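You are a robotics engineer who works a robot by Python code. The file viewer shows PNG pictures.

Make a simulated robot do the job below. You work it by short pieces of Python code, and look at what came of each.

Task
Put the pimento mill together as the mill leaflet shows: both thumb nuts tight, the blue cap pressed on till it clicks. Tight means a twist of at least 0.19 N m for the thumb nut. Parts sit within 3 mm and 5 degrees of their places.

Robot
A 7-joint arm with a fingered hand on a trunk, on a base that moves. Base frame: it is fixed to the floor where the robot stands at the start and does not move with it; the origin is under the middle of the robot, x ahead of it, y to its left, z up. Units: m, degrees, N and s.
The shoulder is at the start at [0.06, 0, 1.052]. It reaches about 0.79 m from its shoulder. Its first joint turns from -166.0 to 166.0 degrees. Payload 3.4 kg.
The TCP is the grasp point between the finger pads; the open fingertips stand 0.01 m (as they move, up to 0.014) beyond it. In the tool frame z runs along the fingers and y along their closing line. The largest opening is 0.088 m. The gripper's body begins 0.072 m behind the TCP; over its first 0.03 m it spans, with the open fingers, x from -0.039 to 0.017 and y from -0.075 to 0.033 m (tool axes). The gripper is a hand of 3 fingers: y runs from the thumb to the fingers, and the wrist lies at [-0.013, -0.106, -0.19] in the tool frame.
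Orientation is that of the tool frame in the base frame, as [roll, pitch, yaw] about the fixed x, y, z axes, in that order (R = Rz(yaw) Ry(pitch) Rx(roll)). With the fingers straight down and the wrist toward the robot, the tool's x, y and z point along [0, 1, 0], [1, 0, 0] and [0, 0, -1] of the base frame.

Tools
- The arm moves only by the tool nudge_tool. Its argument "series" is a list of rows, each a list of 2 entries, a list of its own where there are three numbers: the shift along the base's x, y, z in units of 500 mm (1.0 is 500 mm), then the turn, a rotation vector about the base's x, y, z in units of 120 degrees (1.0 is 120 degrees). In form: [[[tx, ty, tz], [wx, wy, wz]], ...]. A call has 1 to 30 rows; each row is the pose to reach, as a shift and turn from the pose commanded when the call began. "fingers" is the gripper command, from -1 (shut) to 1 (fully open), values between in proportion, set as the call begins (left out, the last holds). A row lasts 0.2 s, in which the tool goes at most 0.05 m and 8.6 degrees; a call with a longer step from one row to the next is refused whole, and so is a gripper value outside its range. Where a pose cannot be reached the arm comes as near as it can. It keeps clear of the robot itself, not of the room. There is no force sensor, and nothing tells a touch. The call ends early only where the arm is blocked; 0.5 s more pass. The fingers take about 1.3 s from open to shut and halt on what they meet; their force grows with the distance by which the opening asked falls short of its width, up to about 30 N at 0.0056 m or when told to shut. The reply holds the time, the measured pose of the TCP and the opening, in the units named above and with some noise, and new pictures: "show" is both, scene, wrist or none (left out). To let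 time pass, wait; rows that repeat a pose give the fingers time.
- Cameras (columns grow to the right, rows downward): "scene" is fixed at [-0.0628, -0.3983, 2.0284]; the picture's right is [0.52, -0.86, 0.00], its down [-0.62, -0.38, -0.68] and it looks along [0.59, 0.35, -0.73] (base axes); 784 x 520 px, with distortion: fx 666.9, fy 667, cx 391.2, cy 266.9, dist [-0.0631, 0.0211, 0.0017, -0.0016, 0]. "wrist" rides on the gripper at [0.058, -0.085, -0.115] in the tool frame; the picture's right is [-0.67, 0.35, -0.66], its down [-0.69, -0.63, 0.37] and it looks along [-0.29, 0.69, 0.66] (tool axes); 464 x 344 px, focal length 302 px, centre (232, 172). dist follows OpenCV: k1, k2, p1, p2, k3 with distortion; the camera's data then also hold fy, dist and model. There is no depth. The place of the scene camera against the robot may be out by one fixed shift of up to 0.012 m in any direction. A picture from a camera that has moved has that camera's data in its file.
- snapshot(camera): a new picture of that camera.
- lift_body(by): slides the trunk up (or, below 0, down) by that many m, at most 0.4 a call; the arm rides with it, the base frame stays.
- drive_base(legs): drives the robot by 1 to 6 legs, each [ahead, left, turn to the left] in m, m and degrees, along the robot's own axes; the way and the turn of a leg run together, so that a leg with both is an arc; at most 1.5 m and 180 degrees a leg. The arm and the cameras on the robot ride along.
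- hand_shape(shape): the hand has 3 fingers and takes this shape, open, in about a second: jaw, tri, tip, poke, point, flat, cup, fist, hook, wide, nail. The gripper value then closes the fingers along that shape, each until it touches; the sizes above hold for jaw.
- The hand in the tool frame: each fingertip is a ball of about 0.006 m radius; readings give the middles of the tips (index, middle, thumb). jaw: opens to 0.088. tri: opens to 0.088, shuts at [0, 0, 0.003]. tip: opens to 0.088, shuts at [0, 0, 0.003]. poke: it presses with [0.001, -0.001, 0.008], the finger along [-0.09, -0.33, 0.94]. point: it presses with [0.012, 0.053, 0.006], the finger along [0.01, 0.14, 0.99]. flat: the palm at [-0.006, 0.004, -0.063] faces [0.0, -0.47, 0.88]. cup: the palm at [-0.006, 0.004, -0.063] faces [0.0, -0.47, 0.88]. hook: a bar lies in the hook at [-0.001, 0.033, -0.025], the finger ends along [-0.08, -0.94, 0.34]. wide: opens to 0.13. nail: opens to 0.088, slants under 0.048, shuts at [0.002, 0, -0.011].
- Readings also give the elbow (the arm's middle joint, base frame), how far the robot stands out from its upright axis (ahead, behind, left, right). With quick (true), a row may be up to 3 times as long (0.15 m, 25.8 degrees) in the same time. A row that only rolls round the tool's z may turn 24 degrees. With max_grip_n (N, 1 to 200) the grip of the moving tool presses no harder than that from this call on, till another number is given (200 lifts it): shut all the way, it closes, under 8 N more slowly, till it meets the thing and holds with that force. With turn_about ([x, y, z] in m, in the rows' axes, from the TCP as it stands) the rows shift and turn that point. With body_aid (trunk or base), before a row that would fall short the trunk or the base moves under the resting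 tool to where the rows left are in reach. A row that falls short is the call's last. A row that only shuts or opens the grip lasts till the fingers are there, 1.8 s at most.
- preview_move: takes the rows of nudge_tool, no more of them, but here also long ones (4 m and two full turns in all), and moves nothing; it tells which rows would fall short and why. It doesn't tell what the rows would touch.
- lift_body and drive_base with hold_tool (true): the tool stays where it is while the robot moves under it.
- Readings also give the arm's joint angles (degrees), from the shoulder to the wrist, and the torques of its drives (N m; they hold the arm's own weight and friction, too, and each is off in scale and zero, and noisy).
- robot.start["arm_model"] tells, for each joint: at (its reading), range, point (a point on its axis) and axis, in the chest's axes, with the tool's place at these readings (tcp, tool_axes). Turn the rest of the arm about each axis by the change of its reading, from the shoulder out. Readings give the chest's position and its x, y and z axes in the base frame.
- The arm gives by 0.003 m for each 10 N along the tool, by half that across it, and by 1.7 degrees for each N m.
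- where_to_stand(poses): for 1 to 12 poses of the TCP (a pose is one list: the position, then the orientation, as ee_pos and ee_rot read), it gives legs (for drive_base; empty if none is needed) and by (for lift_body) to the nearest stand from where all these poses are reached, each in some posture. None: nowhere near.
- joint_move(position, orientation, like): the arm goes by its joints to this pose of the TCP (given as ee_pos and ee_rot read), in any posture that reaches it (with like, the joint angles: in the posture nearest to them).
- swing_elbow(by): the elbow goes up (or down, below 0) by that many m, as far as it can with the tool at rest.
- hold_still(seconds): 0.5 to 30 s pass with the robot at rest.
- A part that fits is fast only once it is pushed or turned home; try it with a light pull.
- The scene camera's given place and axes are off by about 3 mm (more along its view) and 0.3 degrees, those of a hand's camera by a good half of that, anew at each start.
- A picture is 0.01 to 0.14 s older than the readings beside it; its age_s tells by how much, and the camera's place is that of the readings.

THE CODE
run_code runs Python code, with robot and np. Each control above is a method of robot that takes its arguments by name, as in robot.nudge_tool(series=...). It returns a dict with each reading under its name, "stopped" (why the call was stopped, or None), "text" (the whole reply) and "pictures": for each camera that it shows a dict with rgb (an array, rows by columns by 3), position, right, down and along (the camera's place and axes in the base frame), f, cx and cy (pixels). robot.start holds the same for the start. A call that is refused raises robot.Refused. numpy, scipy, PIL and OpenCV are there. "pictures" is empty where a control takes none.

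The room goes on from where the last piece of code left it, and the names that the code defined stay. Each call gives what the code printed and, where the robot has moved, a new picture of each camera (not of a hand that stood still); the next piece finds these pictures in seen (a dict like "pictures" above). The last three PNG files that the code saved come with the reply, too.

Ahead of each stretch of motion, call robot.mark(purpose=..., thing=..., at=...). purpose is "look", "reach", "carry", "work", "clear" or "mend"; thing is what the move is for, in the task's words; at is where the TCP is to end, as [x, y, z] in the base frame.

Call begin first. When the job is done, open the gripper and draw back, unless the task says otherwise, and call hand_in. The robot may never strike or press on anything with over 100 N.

Request:
begin()

```text
The code runs in /workdir/runs/start0.
time_s: 0.0
ee_pos: [0.3203, -0.2921, 1.1523]
ee_rot: [-180.0, 0.0, 89.9]
opening: 0.0874
shape: jaw
fingertips: [[0.0045, 0.0498, 0.0023], [-0.0087, 0.0498, 0.003], [0.0002, -0.0502, 0.0013]]
joint angles: [56.2, -0.7, -6.9, 91.4, 33.9, 73.6, -68.3]
joint torques: [0.06, -6.43, 0.09, -4.93, 0.38, -0.17, 0.08]
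elbow: [0.0725, -0.0263, 1.3134]
trunk travel left (down, up): [-0.525, 0.065]
robot x, y, heading: [0.0022, 0.0019, 0.0]
stands out: [0.384, 0.245, 0.237, 0.351]
chest position: [-0.0001, -0.0009, 1.0513]
chest axes: [[1.0, 0.0, 0.0007], [0.0, 1.0, -0.0001], [-0.0007, 0.0001, 1.0]]
at 0 s; pictures: scene, wrist
```

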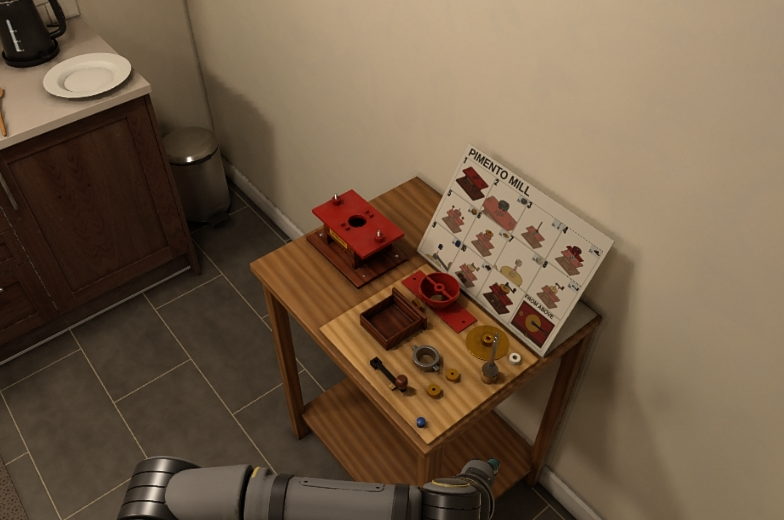

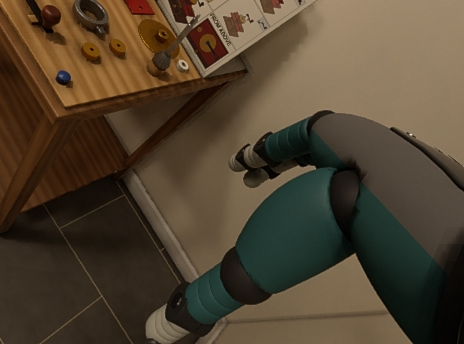

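```python
from PIL import Image
import cv2, json
print(robot.start.keys())
for k,v in robot.start.items():
    if k not in('pictures',): print(k, v)
for c,p in robot.start['pictures'].items():
    print(c,{k:v for k,v in p.items() if k!='rgb'})
def crop(rgb,box,s,name):
    im=Image.fromarray(rgb).crop(box); im=im.resize((int(im.width*s),int(im.height*s)),Image.LANCZOS); im.save(name); return im
sc=robot.start['pictures']['scene']['rgb']
crop(sc,(405,135,625,365),5,'leaf.png')
crop(sc,(295,175,545,445),4.5,'parts.png')
```

```text
dict_keys(['stopped', 'text', 'time_s', 'ee_pos', 'ee_rot', 'opening', 'shape', 'fingertips', 'joint angles', 'joint torques', 'elbow', 'trunk travel left (down, up)', 'robot x, y, heading', 'stands out', 'chest position', 'chest axes', 'pictures', 'arm_model'])
stopped None
text time_s: 0.0
ee_pos: [0.3203, -0.2921, 1.1523]
ee_rot: [-180.0, 0.0, 89.9]
opening: 0.0874
shape: jaw
fingertips: [[0.0045, 0.0498, 0.0023], [-0.0087, 0.0498, 0.003], [0.0002, -0.0502, 0.0013]]
joint angles: [56.2, -0.7, -6.9, 91.4, 33.9, 73.6, -68.3]
joint torques: [0.06, -6.43, 0.09, -4.93, 0.38, -0.17, 0.08]
elbow: [0.0725, -0.0263, 1.3134]
trunk travel left (down, up): [-0.525, 0.065]
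robot x, y, heading: [0.0022, 0.0019, 0.0]
stands out: [0.384, 0.245, 0.237, 0.351]
chest position: [-0.0001, -0.0009, 1.0513]
chest axes: [[1.0, 0.0, 0.0007], [0.0, 1.0, -0.0001], [-0.0007, 0.0001, 1.0]]
time_s 0.0
ee_pos [0.3203, -0.2921, 1.1523]
ee_rot [-180.0, 0.0, 89.9]
opening 0.0874
shape jaw
fingertips [[0.0045, 0.0498, 0.0023], [-0.0087, 0.0498, 0.003], [0.0002, -0.0502, 0.0013]]
joint angles [56.2, -0.7, -6.9, 91.4, 33.9, 73.6, -68.3]
joint torques [0.06, -6.43, 0.09, -4.93, 0.38, -0.17, 0.08]
elbow [0.0725, -0.0263, 1.3134]
trunk travel left (down, up) [-0.525, 0.065]
robot x, y, heading [0.0022, 0.0019, 0.0]
stands out [0.384, 0.245, 0.237, 0.351]
chest position [-0.0001, -0.0009, 1.0513]
chest axes [[1.0, 0.0, 0.0007], [0.0, 1.0, -0.0001], [-0.0007, 0.0001, 1.0]]
arm_model {'at': [56.16, -0.66, -6.89, 91.37, 33.92, 73.57, -68.31], 'range': [[-164.0, 164.0], [-84.0, 118.0], [-147.0, 147.0], [2.0, 147.0], [-164.0, 164.0], [-115.0, 115.0], [-172.0, 172.0]], 'point': [[0.0606, -0.0001, -0.1532], [0.0607, -0.0001, 0.0003], [0.0602, 0.0006, 0.0784], [0.0747, -0.0282, 0.2611], [0.1199, -0.1172, 0.294], [0.2156, -0.3055, 0.2913], [0.2577, -0.3055, 0.2354]], 'axis': [[-0.0007, 0.0001, -1.0], [0.8306, 0.5568, -0.0005], [-0.0057, 0.0094, 0.9999], [0.8914, 0.4531, 0.0008], [0.4531, -0.8914, -0.0129], [0.7426, 0.3694, 0.5587], [0.6013, 0.0, -0.7991]], 'slides': [False, False, False, False, False, False, False], 'tcp': [0.3214, -0.2928, 0.1014], 'tool_axes': [[0.0002, 1.0, 0.0001], [1.0, -0.0002, -0.0007], [-0.0007, 0.0001, -1.0]]}
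scene {'position': array([-0.0628, -0.3983,  2.0284]), 'right': array([ 0.516 , -0.8566,  0.    ]), 'down': array([-0.6245, -0.3763, -0.6844]), 'along': array([ 0.5862,  0.3532, -0.7291]), 'f': 666.9, 'cx': 391.2, 'cy': 266.9, 'fy': 667.0, 'dist': array([-0.0631,  0.0211,  0.0017, -0.0016,  0.    ]), 'model': 'radial', 'age_s': 0.05}
wrist {'position': array([ 0.2346, -0.2343,  1.269 ]), 'right': array([ 0.3481, -0.6699,  0.6557]), 'down': array([-0.629 , -0.6856, -0.3665]), 'along': array([ 0.6951, -0.2849, -0.66  ]), 'f': 302.4, 'cx': 232.0, 'cy': 172.0, 'age_s': 0.05}
at 0 s; pictures: leaf.png, parts.png
```

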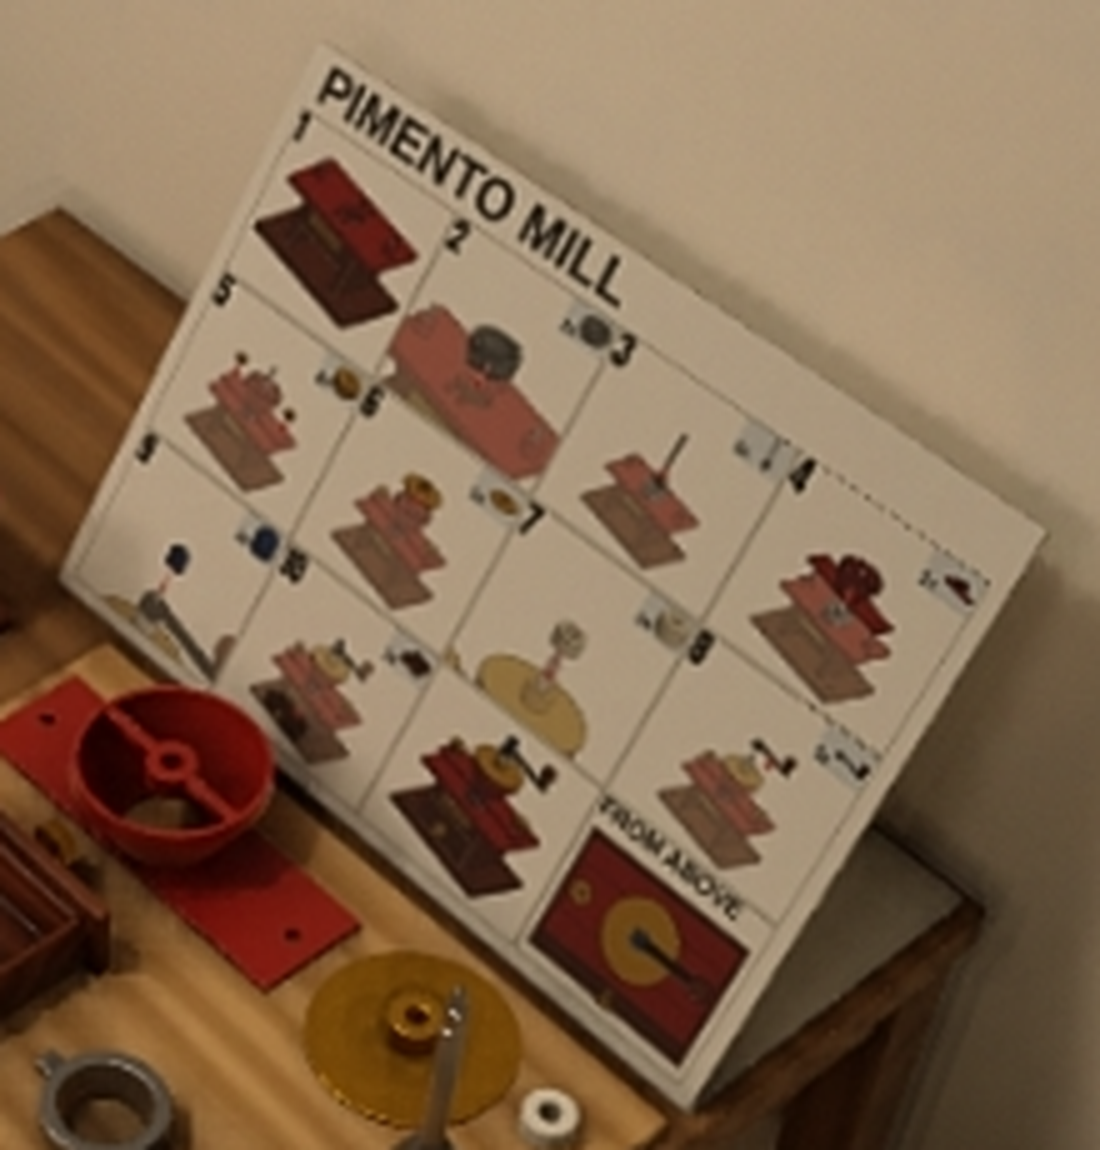

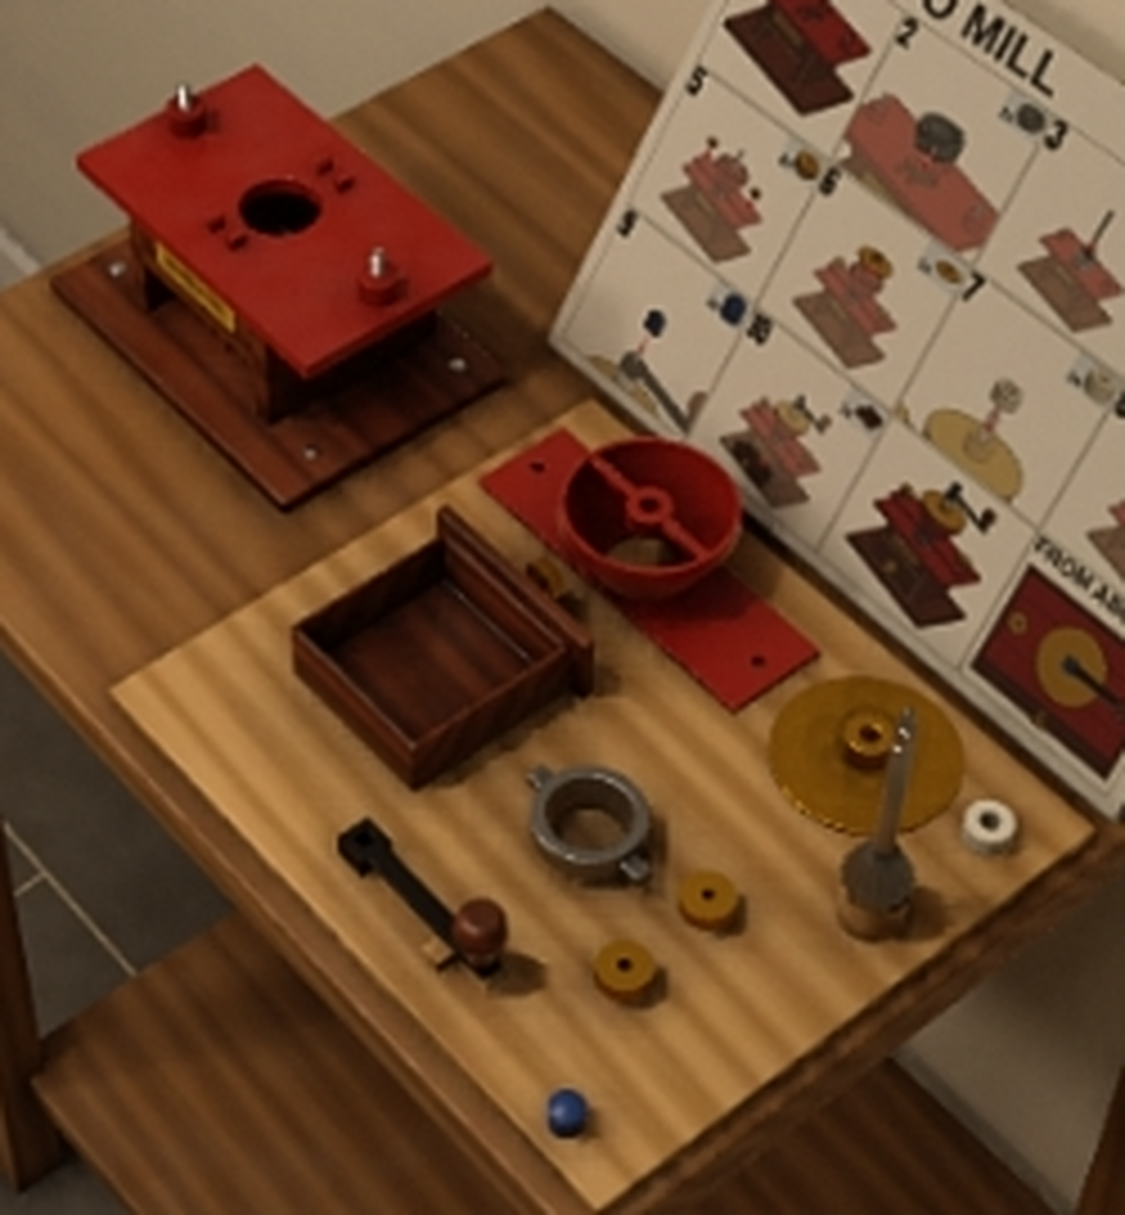

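```python
def avg(cam,n=8):
    ps=[robot.snapshot(camera=cam)['pictures'][cam] for _ in range(n)]
    p=dict(ps[-1]); p['f32']=np.mean([q['rgb'].astype(np.float32) for q in ps],0); p['rgb']=p['f32'].round().astype(np.uint8); return p
S0=avg('scene',16); W0=avg('wrist',12)
def crop(rgb,box,s,name=None,gamma=1.0):
    a=rgb
    if gamma!=1: a=(255*(rgb/255.)**gamma).clip(0,255).astype(np.uint8)
    im=Image.fromarray(a).crop(box); im=im.resize((int(im.width*s),int(im.height*s)),Image.BICUBIC)
    if name: im.save(name)
    return im
# rectify leaflet
src=np.float32([[405+322/5,135+42/5],[405+1047/5,135+533/5],[405+695/5,135+1110/5],[405+60/5,135+578/5]])-0.5
dst=np.float32([[0,0],[1400,0],[1400,1100],[0,1100]])
H=cv2.getPerspectiveTransform(src,dst)
im=cv2.warpPerspective(S0['f32'],H,(1400,1100),flags=cv2.INTER_CUBIC)
im=(255*((im/215).clip(0,1))**0.8).astype(np.uint8)
Image.fromarray(im).save('leaf.png')
crop(W0['rgb'],(0,0,260,130),5,'w.png',0.7)
crop(S0['rgb'],(295,175,425,300),9,'base.png',0.7)
```

```text
at 0 s; pictures: leaf.png, w.png, base.png
```

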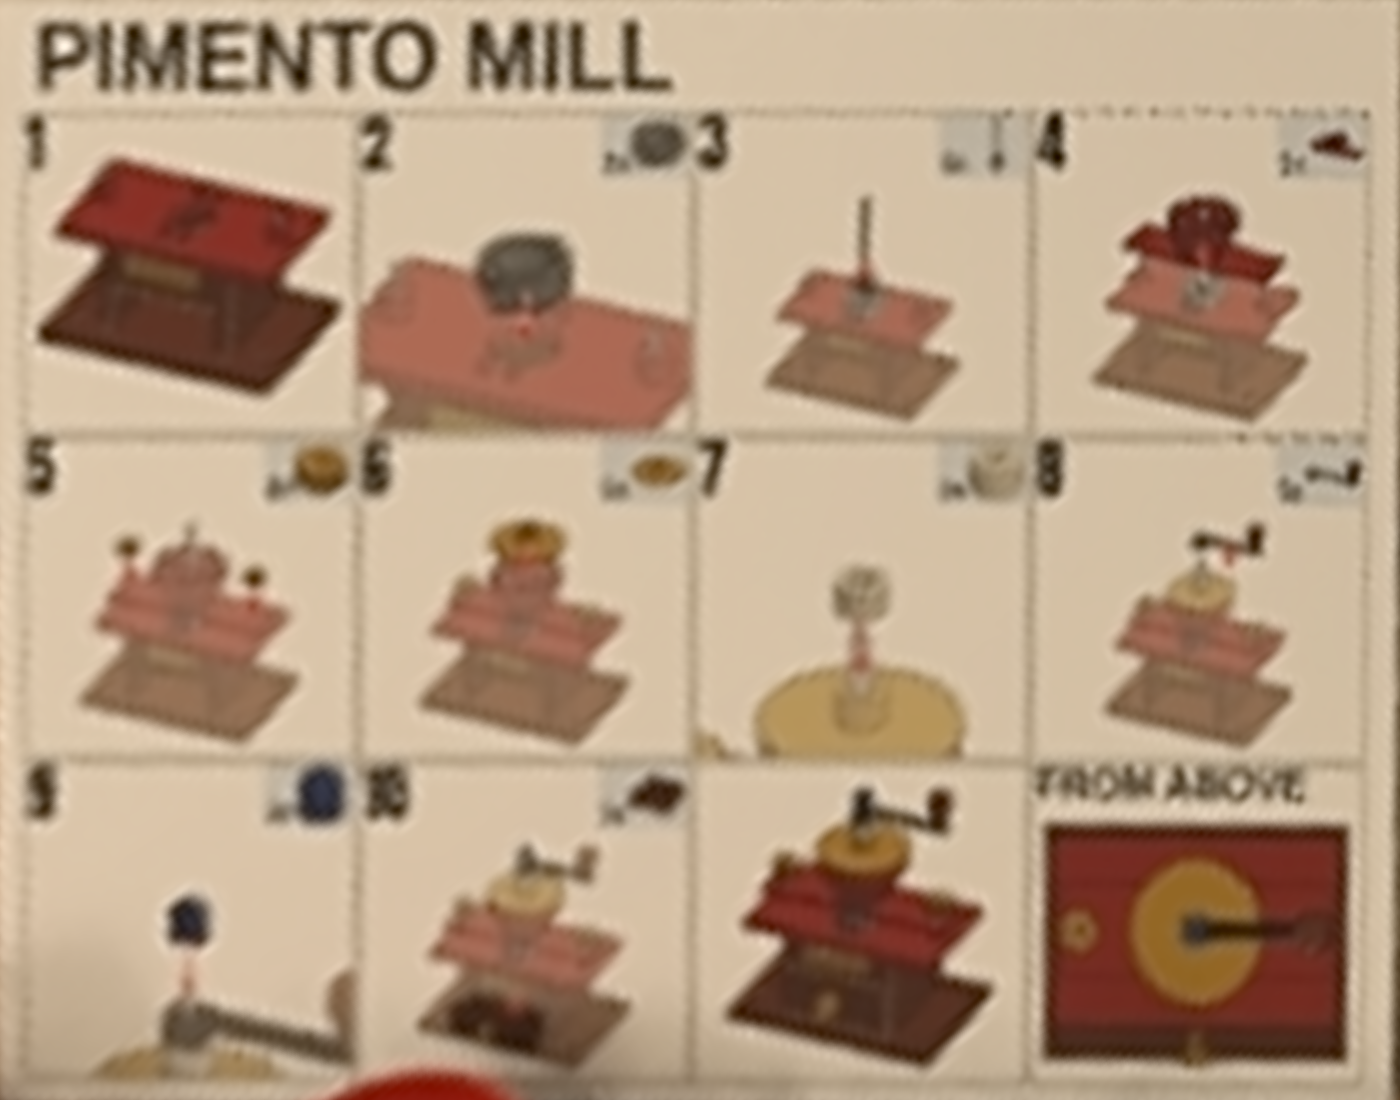

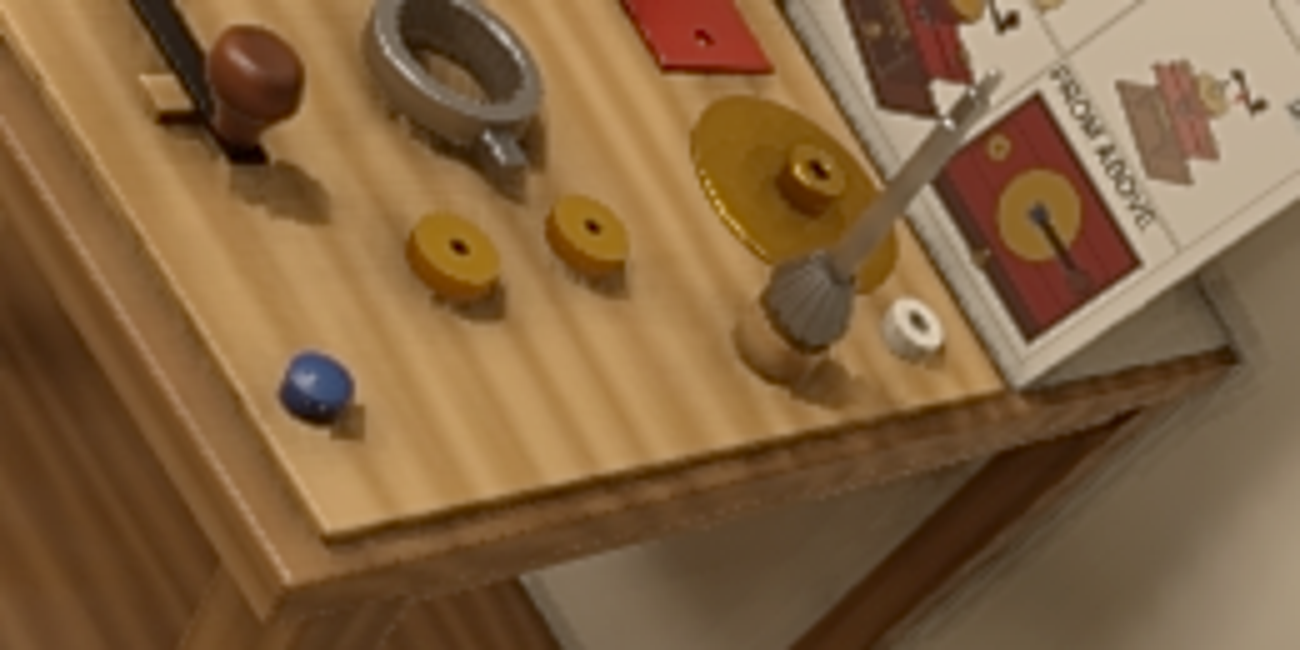

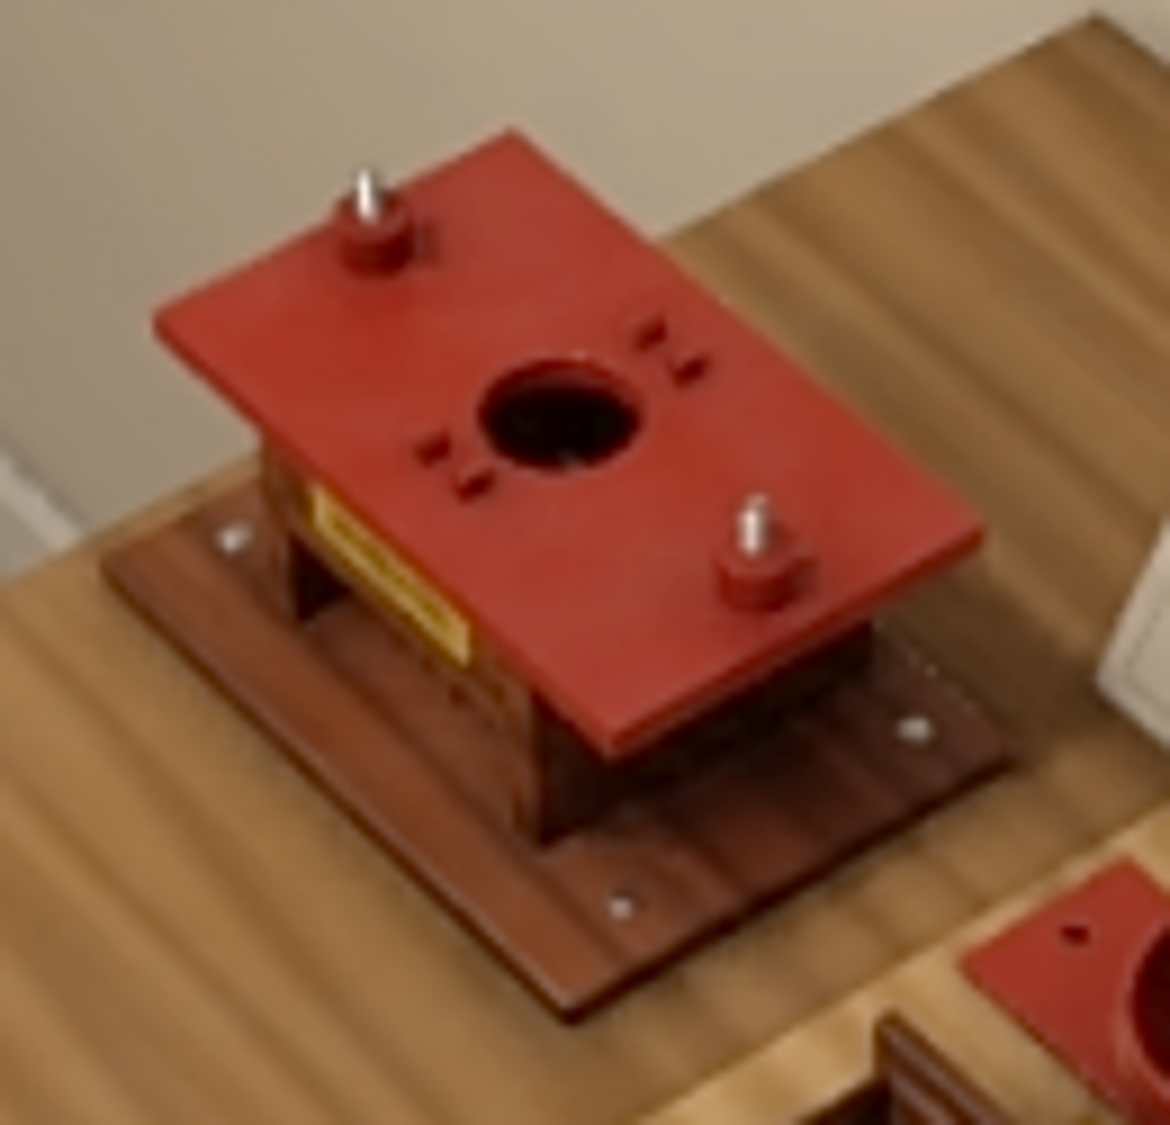

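```python
from scipy.spatial.transform import Rotation as Rot
from scipy.optimize import least_squares
np.set_printoptions(precision=4,suppress=True,linewidth=150)
def K(p): return np.array([[p['f'],0,p['cx']],[0,p.get('fy',p['f']),p['cy']],[0,0,1.]])
def Rc(p):
    M=np.array([p['right'],p['down'],p['along']],float); U,_,V=np.linalg.svd(M); return U@V
# pixel coords: continuous, with pixel i covering [i,i+1]
def ray(p,uv):
    uv=np.array(uv,float).reshape(1,1,2)
    d=np.array(p.get('dist',np.zeros(5)),float)
    xy=cv2.undistortPoints(uv,K(p),d).ravel()
    v=Rc(p).T@np.array([xy[0],xy[1],1]); return np.array(p['position'],float),v/np.linalg.norm(v)
def proj(p,X):
    X=np.atleast_2d(np.array(X,float)); Y=(X-p['position'])@Rc(p).T
    d=np.array(p.get('dist',np.zeros(5)),float)
    uv,_=cv2.projectPoints(Y,np.zeros(3),np.zeros(3),K(p),d); return uv.reshape(-1,2).squeeze()
def onz(p,uv,z):
    o,v=ray(p,uv); return o+v*(z-o[2])/v[2]
def tri(*obs):
    A=np.zeros((3,3));b=np.zeros(3);rs=[ray(p,uv) for p,uv in obs]
    for o,v in rs:
        M=np.eye(3)-np.outer(v,v);A+=M;b+=M@o
    X=np.linalg.solve(A,b); return X,[round(float(np.linalg.norm(np.cross(X-o,v))),4) for o,v in rs]
sp=lambda x,y:(295+x/4.5,175+y/4.5)
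wp=lambda x,y:(x/5,y/5)
for n,a,b in [('nutA',(624,964),(458,247)),('nutB',(707,894),(592,227)),('spacer',(989,821),(919,320)),('lid',(869,733),(819,168)),('hole',(758,661),(703,38)),('boardcorner',(625,1205),(328,537)),('shafttop',(906,714),(993,78)),('cap',(567,1112),(317,386)),('knob',(481,927),(256,72)),('plate c',(735,710),(662,69)),('plate c2',(819,654),(773,70))]:
    print(n,*tri((S0,sp(*a)),(W0,wp(*b))))
crop(S0['rgb'],(350,260,450,360),11,'a.png',0.7)
crop(S0['rgb'],(360,335,470,440),10,'b.png',0.7)
crop(S0['rgb'],(440,305,540,395),11,'c.png',0.7)
```

```text
nutA [ 0.621  -0.0863  0.8693] [0.001, 0.001]
nutB [ 0.6743 -0.1007  0.8691] [0.0012, 0.0012]
spacer [ 0.7809 -0.1945  0.8676] [0.0025, 0.0025]
lid [ 0.7948 -0.1248  0.8723] [0.002, 0.002]
hole [ 0.8183 -0.0544  0.8563] [0.0019, 0.0019]
boardcorner [ 0.543  -0.1283  0.8136] [0.0051, 0.0051]
shafttop [ 0.7152 -0.1654  1.003 ] [0.0014, 0.0014]
cap [ 0.543  -0.101   0.8669] [0.0007, 0.0007]
knob [ 0.5908 -0.0287  0.8931] [0.0009, 0.0009]
plate c [ 0.787  -0.0576  0.8535] [0.0021, 0.0021]
plate c2 [ 0.8353 -0.0792  0.8599] [0.0022, 0.0022]
at 0 s; pictures: a.png, b.png, c.png
```

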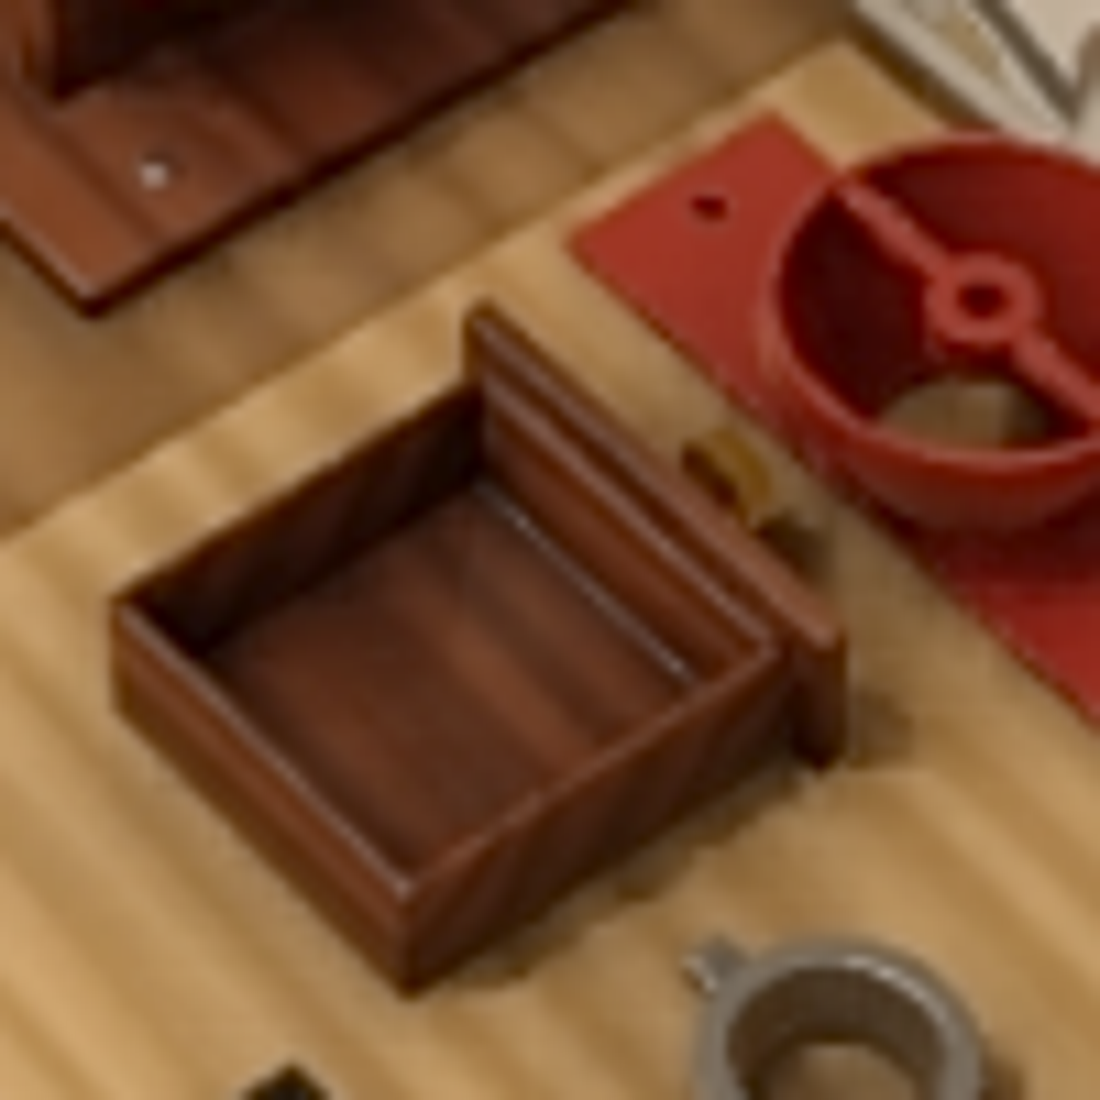

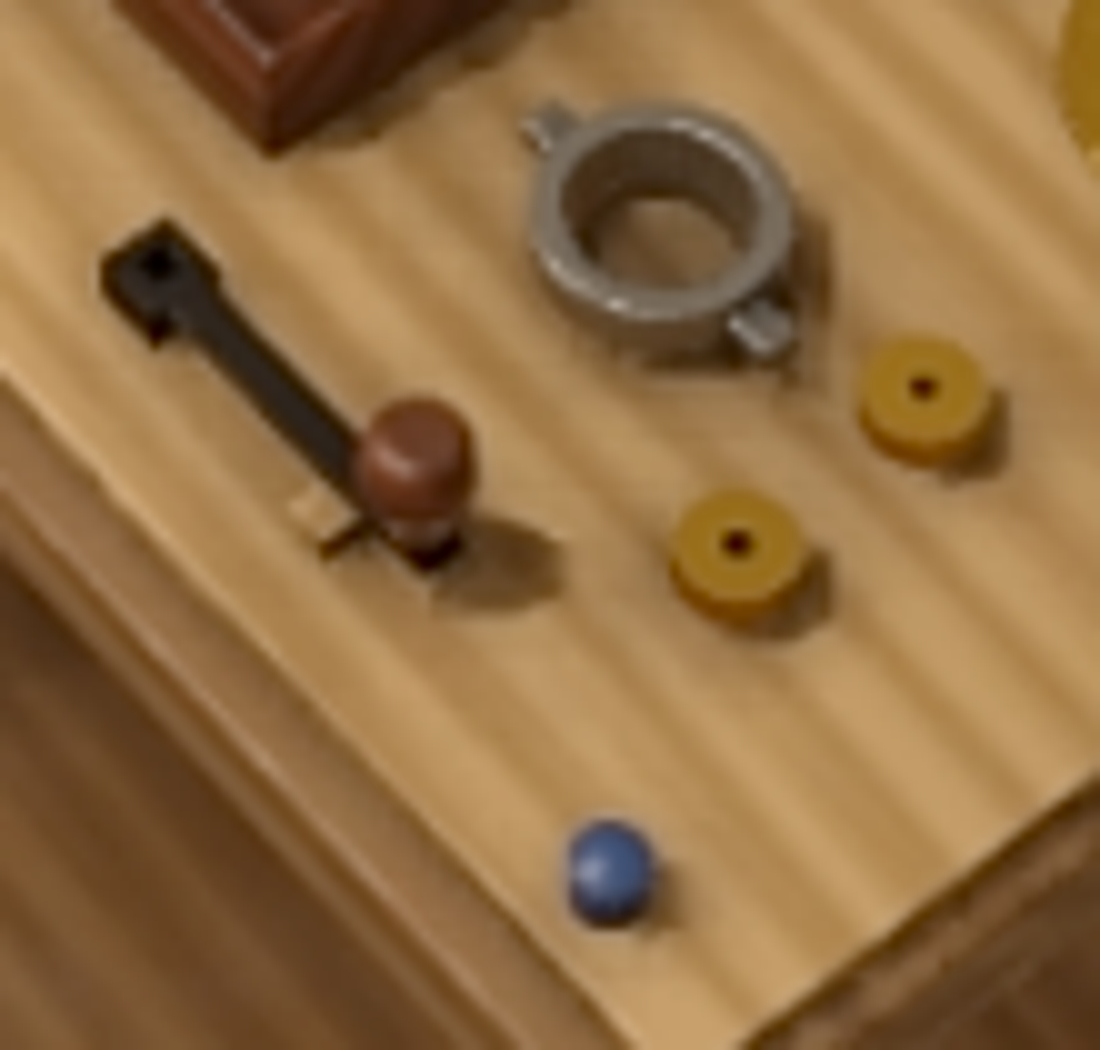

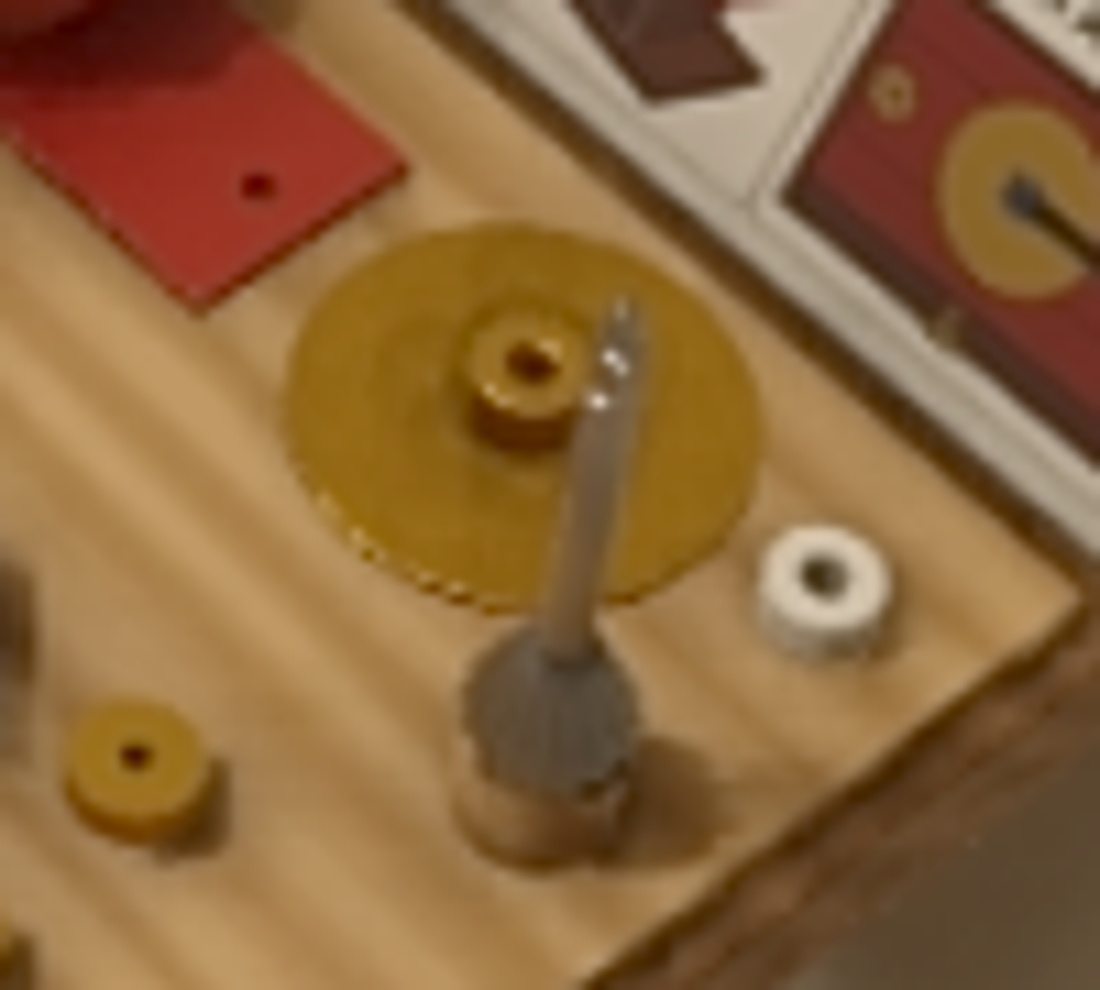

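```python
zb=0.853
bp=lambda x,y:(295+x/9,175+y/9)
ap=lambda x,y:(350+x/11,260+y/11)
b2=lambda x,y:(360+x/10,335+y/10)
cp=lambda x,y:(440+x/11,305+y/11)
print('board',[onz(S0,sp(*q),zb) for q in [(110,690),(590,402),(1095,830),(625,1205)]])
print('table',[onz(S0,q,zb-.008) for q in [(250,265),(417,177),(601,317),(428,452)]])
print('foot',[onz(S0,bp(*q),zb) for q in [(103,562),(570,1012),(1020,757)]])
for z in (0.92,0.93,0.94):
  print('deck',z,[onz(S0,bp(*q),z) for q in [(153,317),(513,128),(985,522),(612,745),(560,415)]])
print('drawer bottom',[onz(S0,ap(*q),zb) for q in [(115,705),(408,995),(828,772)]])
print('drawer top',[onz(S0,ap(*q),zb+.03) for q in [(115,603),(408,893),(780,645),(480,305),(840,632),(735,475)]])
print('hopper',[onz(S0,sp(*q),zb+.002) for q in [(481,482),(564,428),(819,654),(735,710),(538,467),(758,661)]], onz(S0,ap(985,297),zb+.05))
print('ring',[onz(S0,b2(*q),zb+.02) for q in [(662,210),(530,210),(795,210),(545,120),(765,335)]])
print('crank',[onz(S0,b2(*q),zb+.014) for q in [(160,263),(435,555)]])
print('shaft',onz(S0,cp(540,800),zb))
print('leaflet',[onz(S0,q,zb) for q in [(417,251),(544,357)]])
for P in [[0.66,-0.02,0.87],[0.81,0.02,0.9],[0.78,-0.19,0.87],[0.54,-0.1,0.87],[0.78,0.26,1.05]]:
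    print(P,robot.where_to_stand(poses=[P+[180,0,90]]))
```

```text
board [array([0.6393, 0.2111, 0.853 ]), array([0.9333, 0.1029, 0.853 ]), array([ 0.8122, -0.2402,  0.853 ]), array([ 0.5238, -0.142 ,  0.853 ])]
table [array([0.7162, 0.474 , 0.845 ]), array([1.2208, 0.2909, 0.845 ]), array([ 1.0023, -0.3177,  0.845 ]), array([ 0.5045, -0.1399,  0.845 ])]
foot [array([0.8593, 0.4069, 0.853 ]), array([0.7857, 0.203 , 0.853 ]), array([0.9262, 0.1487, 0.853 ])]
deck 0.92 [array([0.8923, 0.4064, 0.92  ]), array([1.0105, 0.3655, 0.92  ]), array([0.9401, 0.1689, 0.92  ]), array([0.8195, 0.2093, 0.92  ]), array([0.9168, 0.2886, 0.92  ])]
deck 0.93 [array([0.8836, 0.3991, 0.93  ]), array([1.0008, 0.3587, 0.93  ]), array([0.9311, 0.1638, 0.93  ]), array([0.8116, 0.2038, 0.93  ]), array([0.908 , 0.2824, 0.93  ])]
deck 0.94 [array([0.875 , 0.3918, 0.94  ]), array([0.9911, 0.3518, 0.94  ]), array([0.922 , 0.1586, 0.94  ]), array([0.8036, 0.1983, 0.94  ]), array([0.8991, 0.2762, 0.94  ])]
drawer bottom [array([0.6965, 0.1394, 0.853 ]), array([0.6653, 0.0507, 0.853 ]), array([0.7563, 0.0068, 0.853 ])]
drawer top [array([0.6989, 0.1398, 0.883 ]), array([0.6675, 0.0519, 0.883 ]), array([0.7584, 0.0202, 0.883 ]), array([0.805, 0.118, 0.883]), array([0.7675, 0.0115, 0.883 ]), array([0.7923, 0.0498, 0.883 ])]
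hopper [array([0.8515, 0.123 , 0.855 ]), array([0.9077, 0.1047, 0.855 ]), array([ 0.8392, -0.0801,  0.855 ]), array([ 0.7862, -0.0601,  0.855 ]), array([0.8762, 0.1026, 0.855 ]), array([ 0.8195, -0.056 ,  0.855 ])] [0.8451 0.0215 0.903 ]
ring [array([ 0.6833, -0.0353,  0.873 ]), array([ 0.6689, -0.0113,  0.873 ]), array([ 0.6977, -0.0594,  0.873 ]), array([ 0.6909, -0.0024,  0.873 ]), array([ 0.6665, -0.0691,  0.873 ])]
crank [array([0.6206, 0.0508, 0.867 ]), array([ 0.5883, -0.0354,  0.867 ])]
shaft [ 0.7154 -0.1692  0.853 ]
leaflet [array([0.9614, 0.1442, 0.853 ]), array([ 0.8244, -0.2483,  0.853 ])]
[0.66, -0.02, 0.87] {'stopped': None, 'text': 'legs: [[0.075, 0.0, 0.0]]\nby: 0.0', 'legs': [[0.075, 0.0, 0.0]], 'by': 0.0, 'pictures': {}}
[0.81, 0.02, 0.9] {'stopped': None, 'text': 'legs: [[0.225, 0.0, 0.0]]\nby: 0.0', 'legs': [[0.225, 0.0, 0.0]], 'by': 0.0, 'pictures': {}}
[0.78, -0.19, 0.87] {'stopped': None, 'text': 'legs: [[0.225, 0.0, 0.0]]\nby: 0.0', 'legs': [[0.225, 0.0, 0.0]], 'by': 0.0, 'pictures': {}}
[0.54, -0.1, 0.87] {'stopped': None, 'text': 'legs: []\nby: 0.0', 'legs': [], 'by': 0.0, 'pictures': {}}
[0.78, 0.26, 1.05] {'stopped': None, 'text': 'legs: [[0.225, 0.15, 0.0]]\nby: 0.0', 'legs': [[0.225, 0.15, 0.0]], 'by': 0.0, 'pictures': {}}
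at 0 s; pictures: scene, wrist
```

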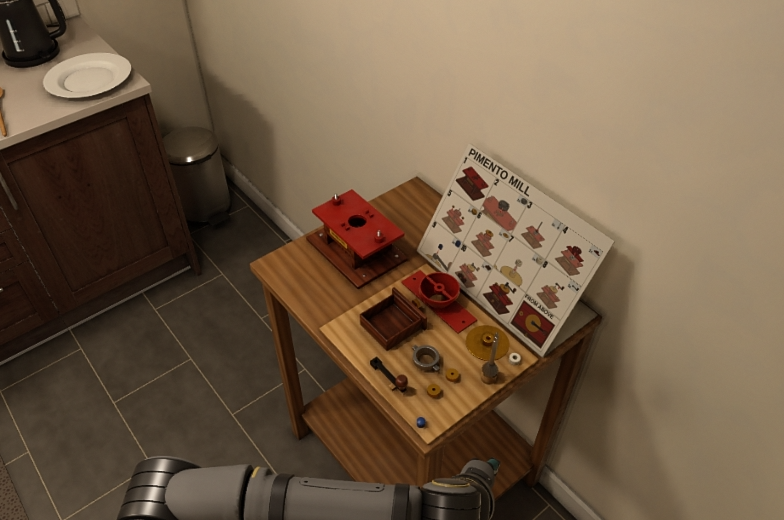

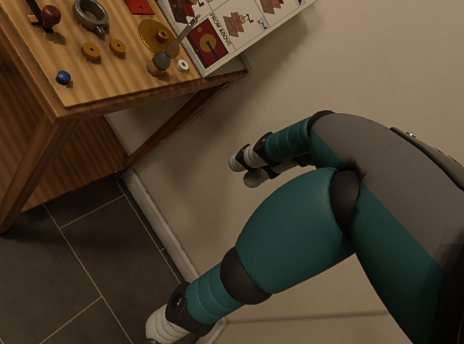

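```python
rs=[robot.snapshot(camera='wrist') for _ in range(6)]
print(rs[0].keys()); print(rs[0]['text'])
for r in rs: print(r['pictures']['wrist']['position'], r['pictures']['wrist']['along'], r.get('ee_pos'), r.get('ee_rot'))
AM=robot.start['arm_model']
q0=np.array(AM['at']); PT=np.array(AM['point']); AX=np.array(AM['axis']); AX/=np.linalg.norm(AX,axis=1)[:,None]; RG=np.array(AM['range'])
T0=np.array(AM['tcp']); R0=np.array(AM['tool_axes']).T
def rod(a,t):
    Kx=np.array([[0,-a[2],a[1]],[a[2],0,-a[0]],[-a[1],a[0],0]]); return np.eye(3)+np.sin(t)*Kx+(1-np.cos(t))*Kx@Kx
def fk(q,full=False):
    R=np.eye(3);t=np.zeros(3);pts=[];axs=[]
    for i in range(7):
        pts.append(R@PT[i]+t);axs.append(R@AX[i])
        Ri=rod(AX[i],np.radians(q[i]-q0[i])); t=t+R@(PT[i]-Ri@PT[i]); R=R@Ri
    if full: return R@T0+t,R@R0,np.array(pts),np.array(axs)
    return R@T0+t,R@R0
def Rdown(psi): return Rot.from_euler('xyz',[180,0,90+psi],degrees=True).as_matrix()
def ik(P,R,q,it=60):
    q=np.array(q,float)
    for _ in range(it):
        p,Rr,pts,axs=fk(q,True)
        e=np.r_[P-p,0.2*Rot.from_matrix(R@Rr.T).as_rotvec()]
        if np.linalg.norm(e)<2e-4: return q,True
        J=np.vstack([np.cross(axs,p-pts).T,0.2*axs.T])
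        dq=np.degrees(J.T@np.linalg.solve(J@J.T+1e-4*np.eye(6),e)); dq*=min(1,10/np.abs(dq).max())
        q=np.clip(q+dq,RG[:,0],RG[:,1])
    return q,False
th=np.radians(-19.5); U=np.array([np.cos(th),np.sin(th),0]); V=np.array([-np.sin(th),np.cos(th),0])
def yawrange(P,stand,zc=1.0513):
    # stand in table coords (u,v), heading along U; P=(u,v,z); psi relative to table
    Pc=np.array([P[0]-stand[0],P[1]-stand[1],P[2]-zc])
    a=np.degrees(np.arctan2(Pc[1],Pc[0]-.06)); 
    qs=np.array([-a,30,0,70,0,50,0.]); 
    qq,ok=ik(Pc,Rdown(a),q0,200)
    if not ok: return None
    out=[]
    for s in(-1,1):
        q=qq;last=a
        for k in range(1,40):
            q,ok=ik(Pc,Rdown(a+s*5*k),q)
            if not ok:break
            last=a+s*5*k
        out.append(round(last))
    return out
pts=dict(ring=(.656,.195,.865),mill=(.76,.566,.95),nutR=(.76,.48,.97),nutL=(.76,.65,.97),top=(.76,.566,1.1),hopper=(.79,.30,.89),spacer=(.80,.077,.865),shaft=(.73,.08,.97),cap=(.546,.086,.865),drawer=(.66,.31,.87),dr2=(.62,.566,.88))
for st in [(.19,.35),(.21,.40),(.23,.38),(.23,.45)]:
    print(st,{k:yawrange(P,st,1.1) for k,P in pts.items()})
```

```text
dict_keys(['stopped', 'text', 'taken', 'pictures'])
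taken
[ 0.2346 -0.2343  1.269 ] [ 0.6951 -0.2849 -0.66  ] None None
[ 0.2346 -0.2343  1.269 ] [ 0.6951 -0.2849 -0.66  ] None None
[ 0.2346 -0.2343  1.269 ] [ 0.6951 -0.2849 -0.66  ] None None
[ 0.2346 -0.2343  1.269 ] [ 0.6951 -0.2849 -0.66  ] None None
[ 0.2346 -0.2343  1.269 ] [ 0.6951 -0.2849 -0.66  ] None None
[ 0.2346 -0.2343  1.269 ] [ 0.6951 -0.2849 -0.66  ] None None
(0.19, 0.35) {'ring': [-216, 169], 'mill': [-77, 108], 'nutR': [-101, 114], 'nutL': [-50, 95], 'top': [-62, 93], 'hopper': [-110, 90], 'spacer': [-96, 29], 'shaft': [-129, 56], 'cap': [-237, 153], 'drawer': [-201, 189], 'dr2': [-165, 220]}
(0.21, 0.4) {'ring': [-223, 162], 'mill': [-101, 129], 'nutR': [-126, 129], 'nutL': [-73, 117], 'top': [-81, 109], 'hopper': [-126, 89], 'spacer': [-96, 19], 'shaft': [-130, 45], 'cap': [-244, 146], 'drawer': [-208, 182], 'dr2': [-170, 220]}
(0.23, 0.38) {'ring': [-222, 168], 'mill': [-108, 137], 'nutR': [-133, 147], 'nutL': [-75, 120], 'top': [-83, 117], 'hopper': [-139, 106], 'spacer': [-111, 34], 'shaft': [-144, 66], 'cap': [-244, 146], 'drawer': [-206, 184], 'dr2': [-166, 224]}
(0.23, 0.45) {'ring': [-230, 150], 'mill': [-131, 149], 'nutR': [-146, 144], 'nutL': [-102, 133], 'top': [-96, 124], 'hopper': [-137, 88], 'spacer': [-96, 9], 'shaft': [-130, 35], 'cap': [-250, 130], 'drawer': [-216, 174], 'dr2': [-176, 214]}
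at 0 s; pictures: none, as the robot has not moved
```

```python
def W(u,v,z): return u*U+v*V+np.array([0,0,z])
def UV(P): P=np.array(P); return np.array([P@U,P@V,P[2]])
def pose(P,psi): return list(map(float,P))+[180.,0.,float(90+psi)]
for P in [(.9,.4,.87),(.95,.4,.87),(1.0,.4,.87),(1.05,.4,.87)]:
    r=robot.where_to_stand(poses=[pose(W(*P),-19.5)]); print(P,r['text'].replace('\n',' '))
r=robot.where_to_stand(poses=[pose(W(*P),-19.5) for P in pts.values()]); print(r['text'])
r=robot.where_to_stand(poses=[pose(W(*P),-19.5) for P in pts.values()]+[pose(W(.76,.65,.97),-19.5-80)]); print(r['text'])
print(onz(S0,(195,275),0),onz(S0,(0,365),0),onz(S0,(300,437),0),UV(onz(S0,(300,437),0)),UV(onz(S0,(533,487),0)),W(.2,.42,0))
print([UV(onz(S0,q,zb-.008)) for q in [(250,265),(417,177),(601,317),(428,452)]])
```

```text
(0.9, 0.4, 0.87) legs: [[0.375, 0.225, 0.0], [0.0, 0.0, -15.0]] by: 0.0
(0.95, 0.4, 0.87) legs: [[0.375, 0.225, 0.0], [0.0, 0.0, -15.0]] by: 0.0
(1.0, 0.4, 0.87) legs: None by: None
(1.05, 0.4, 0.87) legs: None by: None
legs: [[0.375, 0.3, 0.0], [0.0, 0.0, -15.0]]
by: 0.0
legs: None
by: None
[1.1099 1.2567 0.    ] [0.3886 1.5745 0.    ] [0.735  0.4415 0.    ] [0.5455 0.6616 0.    ] [1.0204 0.0378 0.    ] [0.3287 0.3291 0.    ]
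[array([0.5168, 0.6859, 0.845 ]), array([1.0537, 0.6817, 0.845 ]), array([1.0508, 0.0351, 0.845 ]), array([0.5223, 0.0365, 0.845 ])]
at 0 s; pictures: scene, wrist
```

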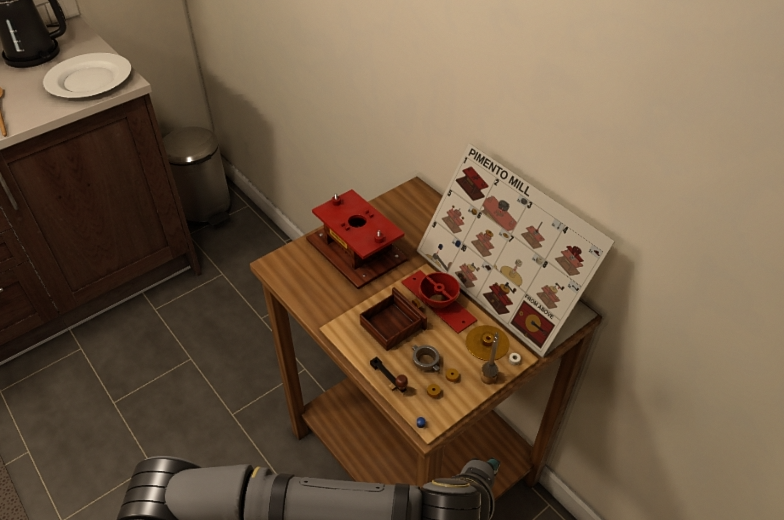

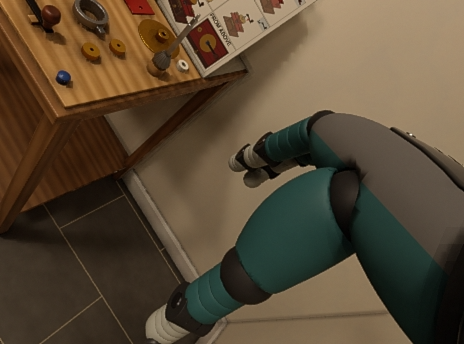

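```python
d=W(.245,.42,0)[:2]; t=th
Vm=np.array([[np.sin(t)/t,-(1-np.cos(t))/t],[(1-np.cos(t))/t,np.sin(t)/t]])
al=np.linalg.solve(Vm,d); print(d,al)
robot.mark(purpose='reach',thing='grinding ring of the pimento mill',at=[0.575,-0.068,1.152])
r=robot.drive_base(legs=[[float(al[0]),float(al[1]),-19.5]]); print(r['text']); last=r
print({k:v for k,v in r['pictures']['scene'].items() if k!='rgb'})
```

```text
[0.3711 0.3141] [0.3141 0.3742]
time_s: 3.0
ee_pos: [0.5725, -0.0675, 1.1536]
ee_rot: [179.9, 0.0, 70.5]
opening: 0.0875
shape: jaw
fingertips: [[0.0045, 0.0498, 0.0023], [-0.0087, 0.0498, 0.003], [0.0002, -0.0502, 0.0013]]
joint angles: [56.2, -0.7, -6.9, 91.5, 34.0, 73.5, -68.4]
joint torques: [0.13, -6.06, 0.33, -4.79, 0.43, -0.15, 0.04]
elbow: [0.4293, 0.2622, 1.3127]
trunk travel left (down, up): [-0.525, 0.065]
robot x, y, heading: [0.3705, 0.314, -19.6]
stands out: [0.383, 0.278, 0.28, 0.351]
chest position: [0.3679, 0.3141, 1.052]
chest axes: [[0.9424, -0.3346, 0.0009], [0.3346, 0.9424, 0.0001], [-0.0009, 0.0003, 1.0]]
{'position': array([-0.0628, -0.3983,  2.0284]), 'right': array([ 0.516 , -0.8566,  0.    ]), 'down': array([-0.6245, -0.3763, -0.6844]), 'along': array([ 0.5862,  0.3532, -0.7291]), 'f': 666.9, 'cx': 391.2, 'cy': 266.9, 'fy': 667.0, 'dist': array([-0.0631,  0.0211,  0.0017, -0.0016,  0.    ]), 'model': 'radial', 'age_s': 0.042}
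at 3 s; pictures: scene, wrist
```

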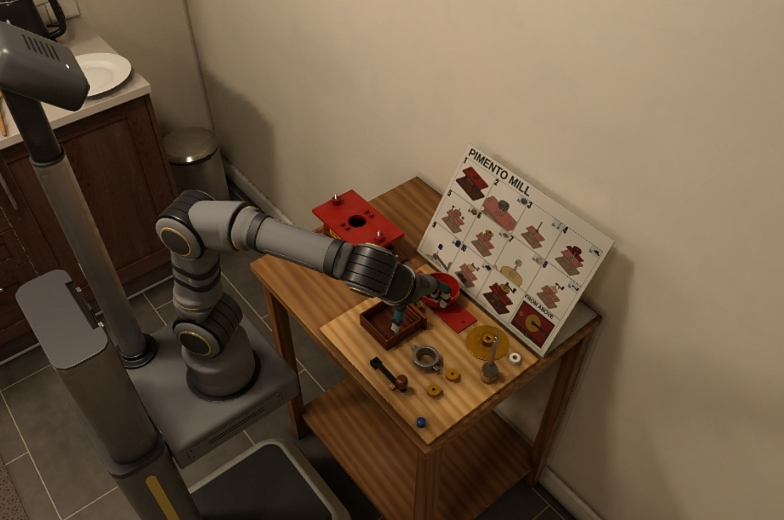

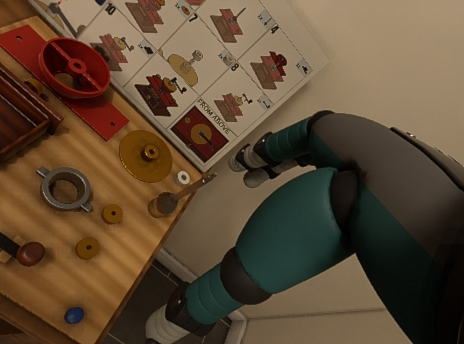

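```python
W1=avg('wrist',12); S1=avg('scene',8)
print({k:v for k,v in W1.items() if k not in('rgb','f32')})
crop(W1['rgb'],(0,10,230,180),6,'a.png',0.7)
crop(W1['rgb'],(0,150,230,340),6,'b.png',0.7)
crop(W1['rgb'],(80,0,340,175),5.5,'c.png',0.7)
```

```text
{'position': array([0.5114, 0.013 , 1.2677]), 'right': array([ 0.1035, -0.7478,  0.6558]), 'down': array([-0.8231, -0.4346, -0.3655]), 'along': array([ 0.5583, -0.502 , -0.6605]), 'f': 302.4, 'cx': 232.0, 'cy': 172.0, 'age_s': 0.042}
at 3 s; pictures: a.png, b.png, c.png
```

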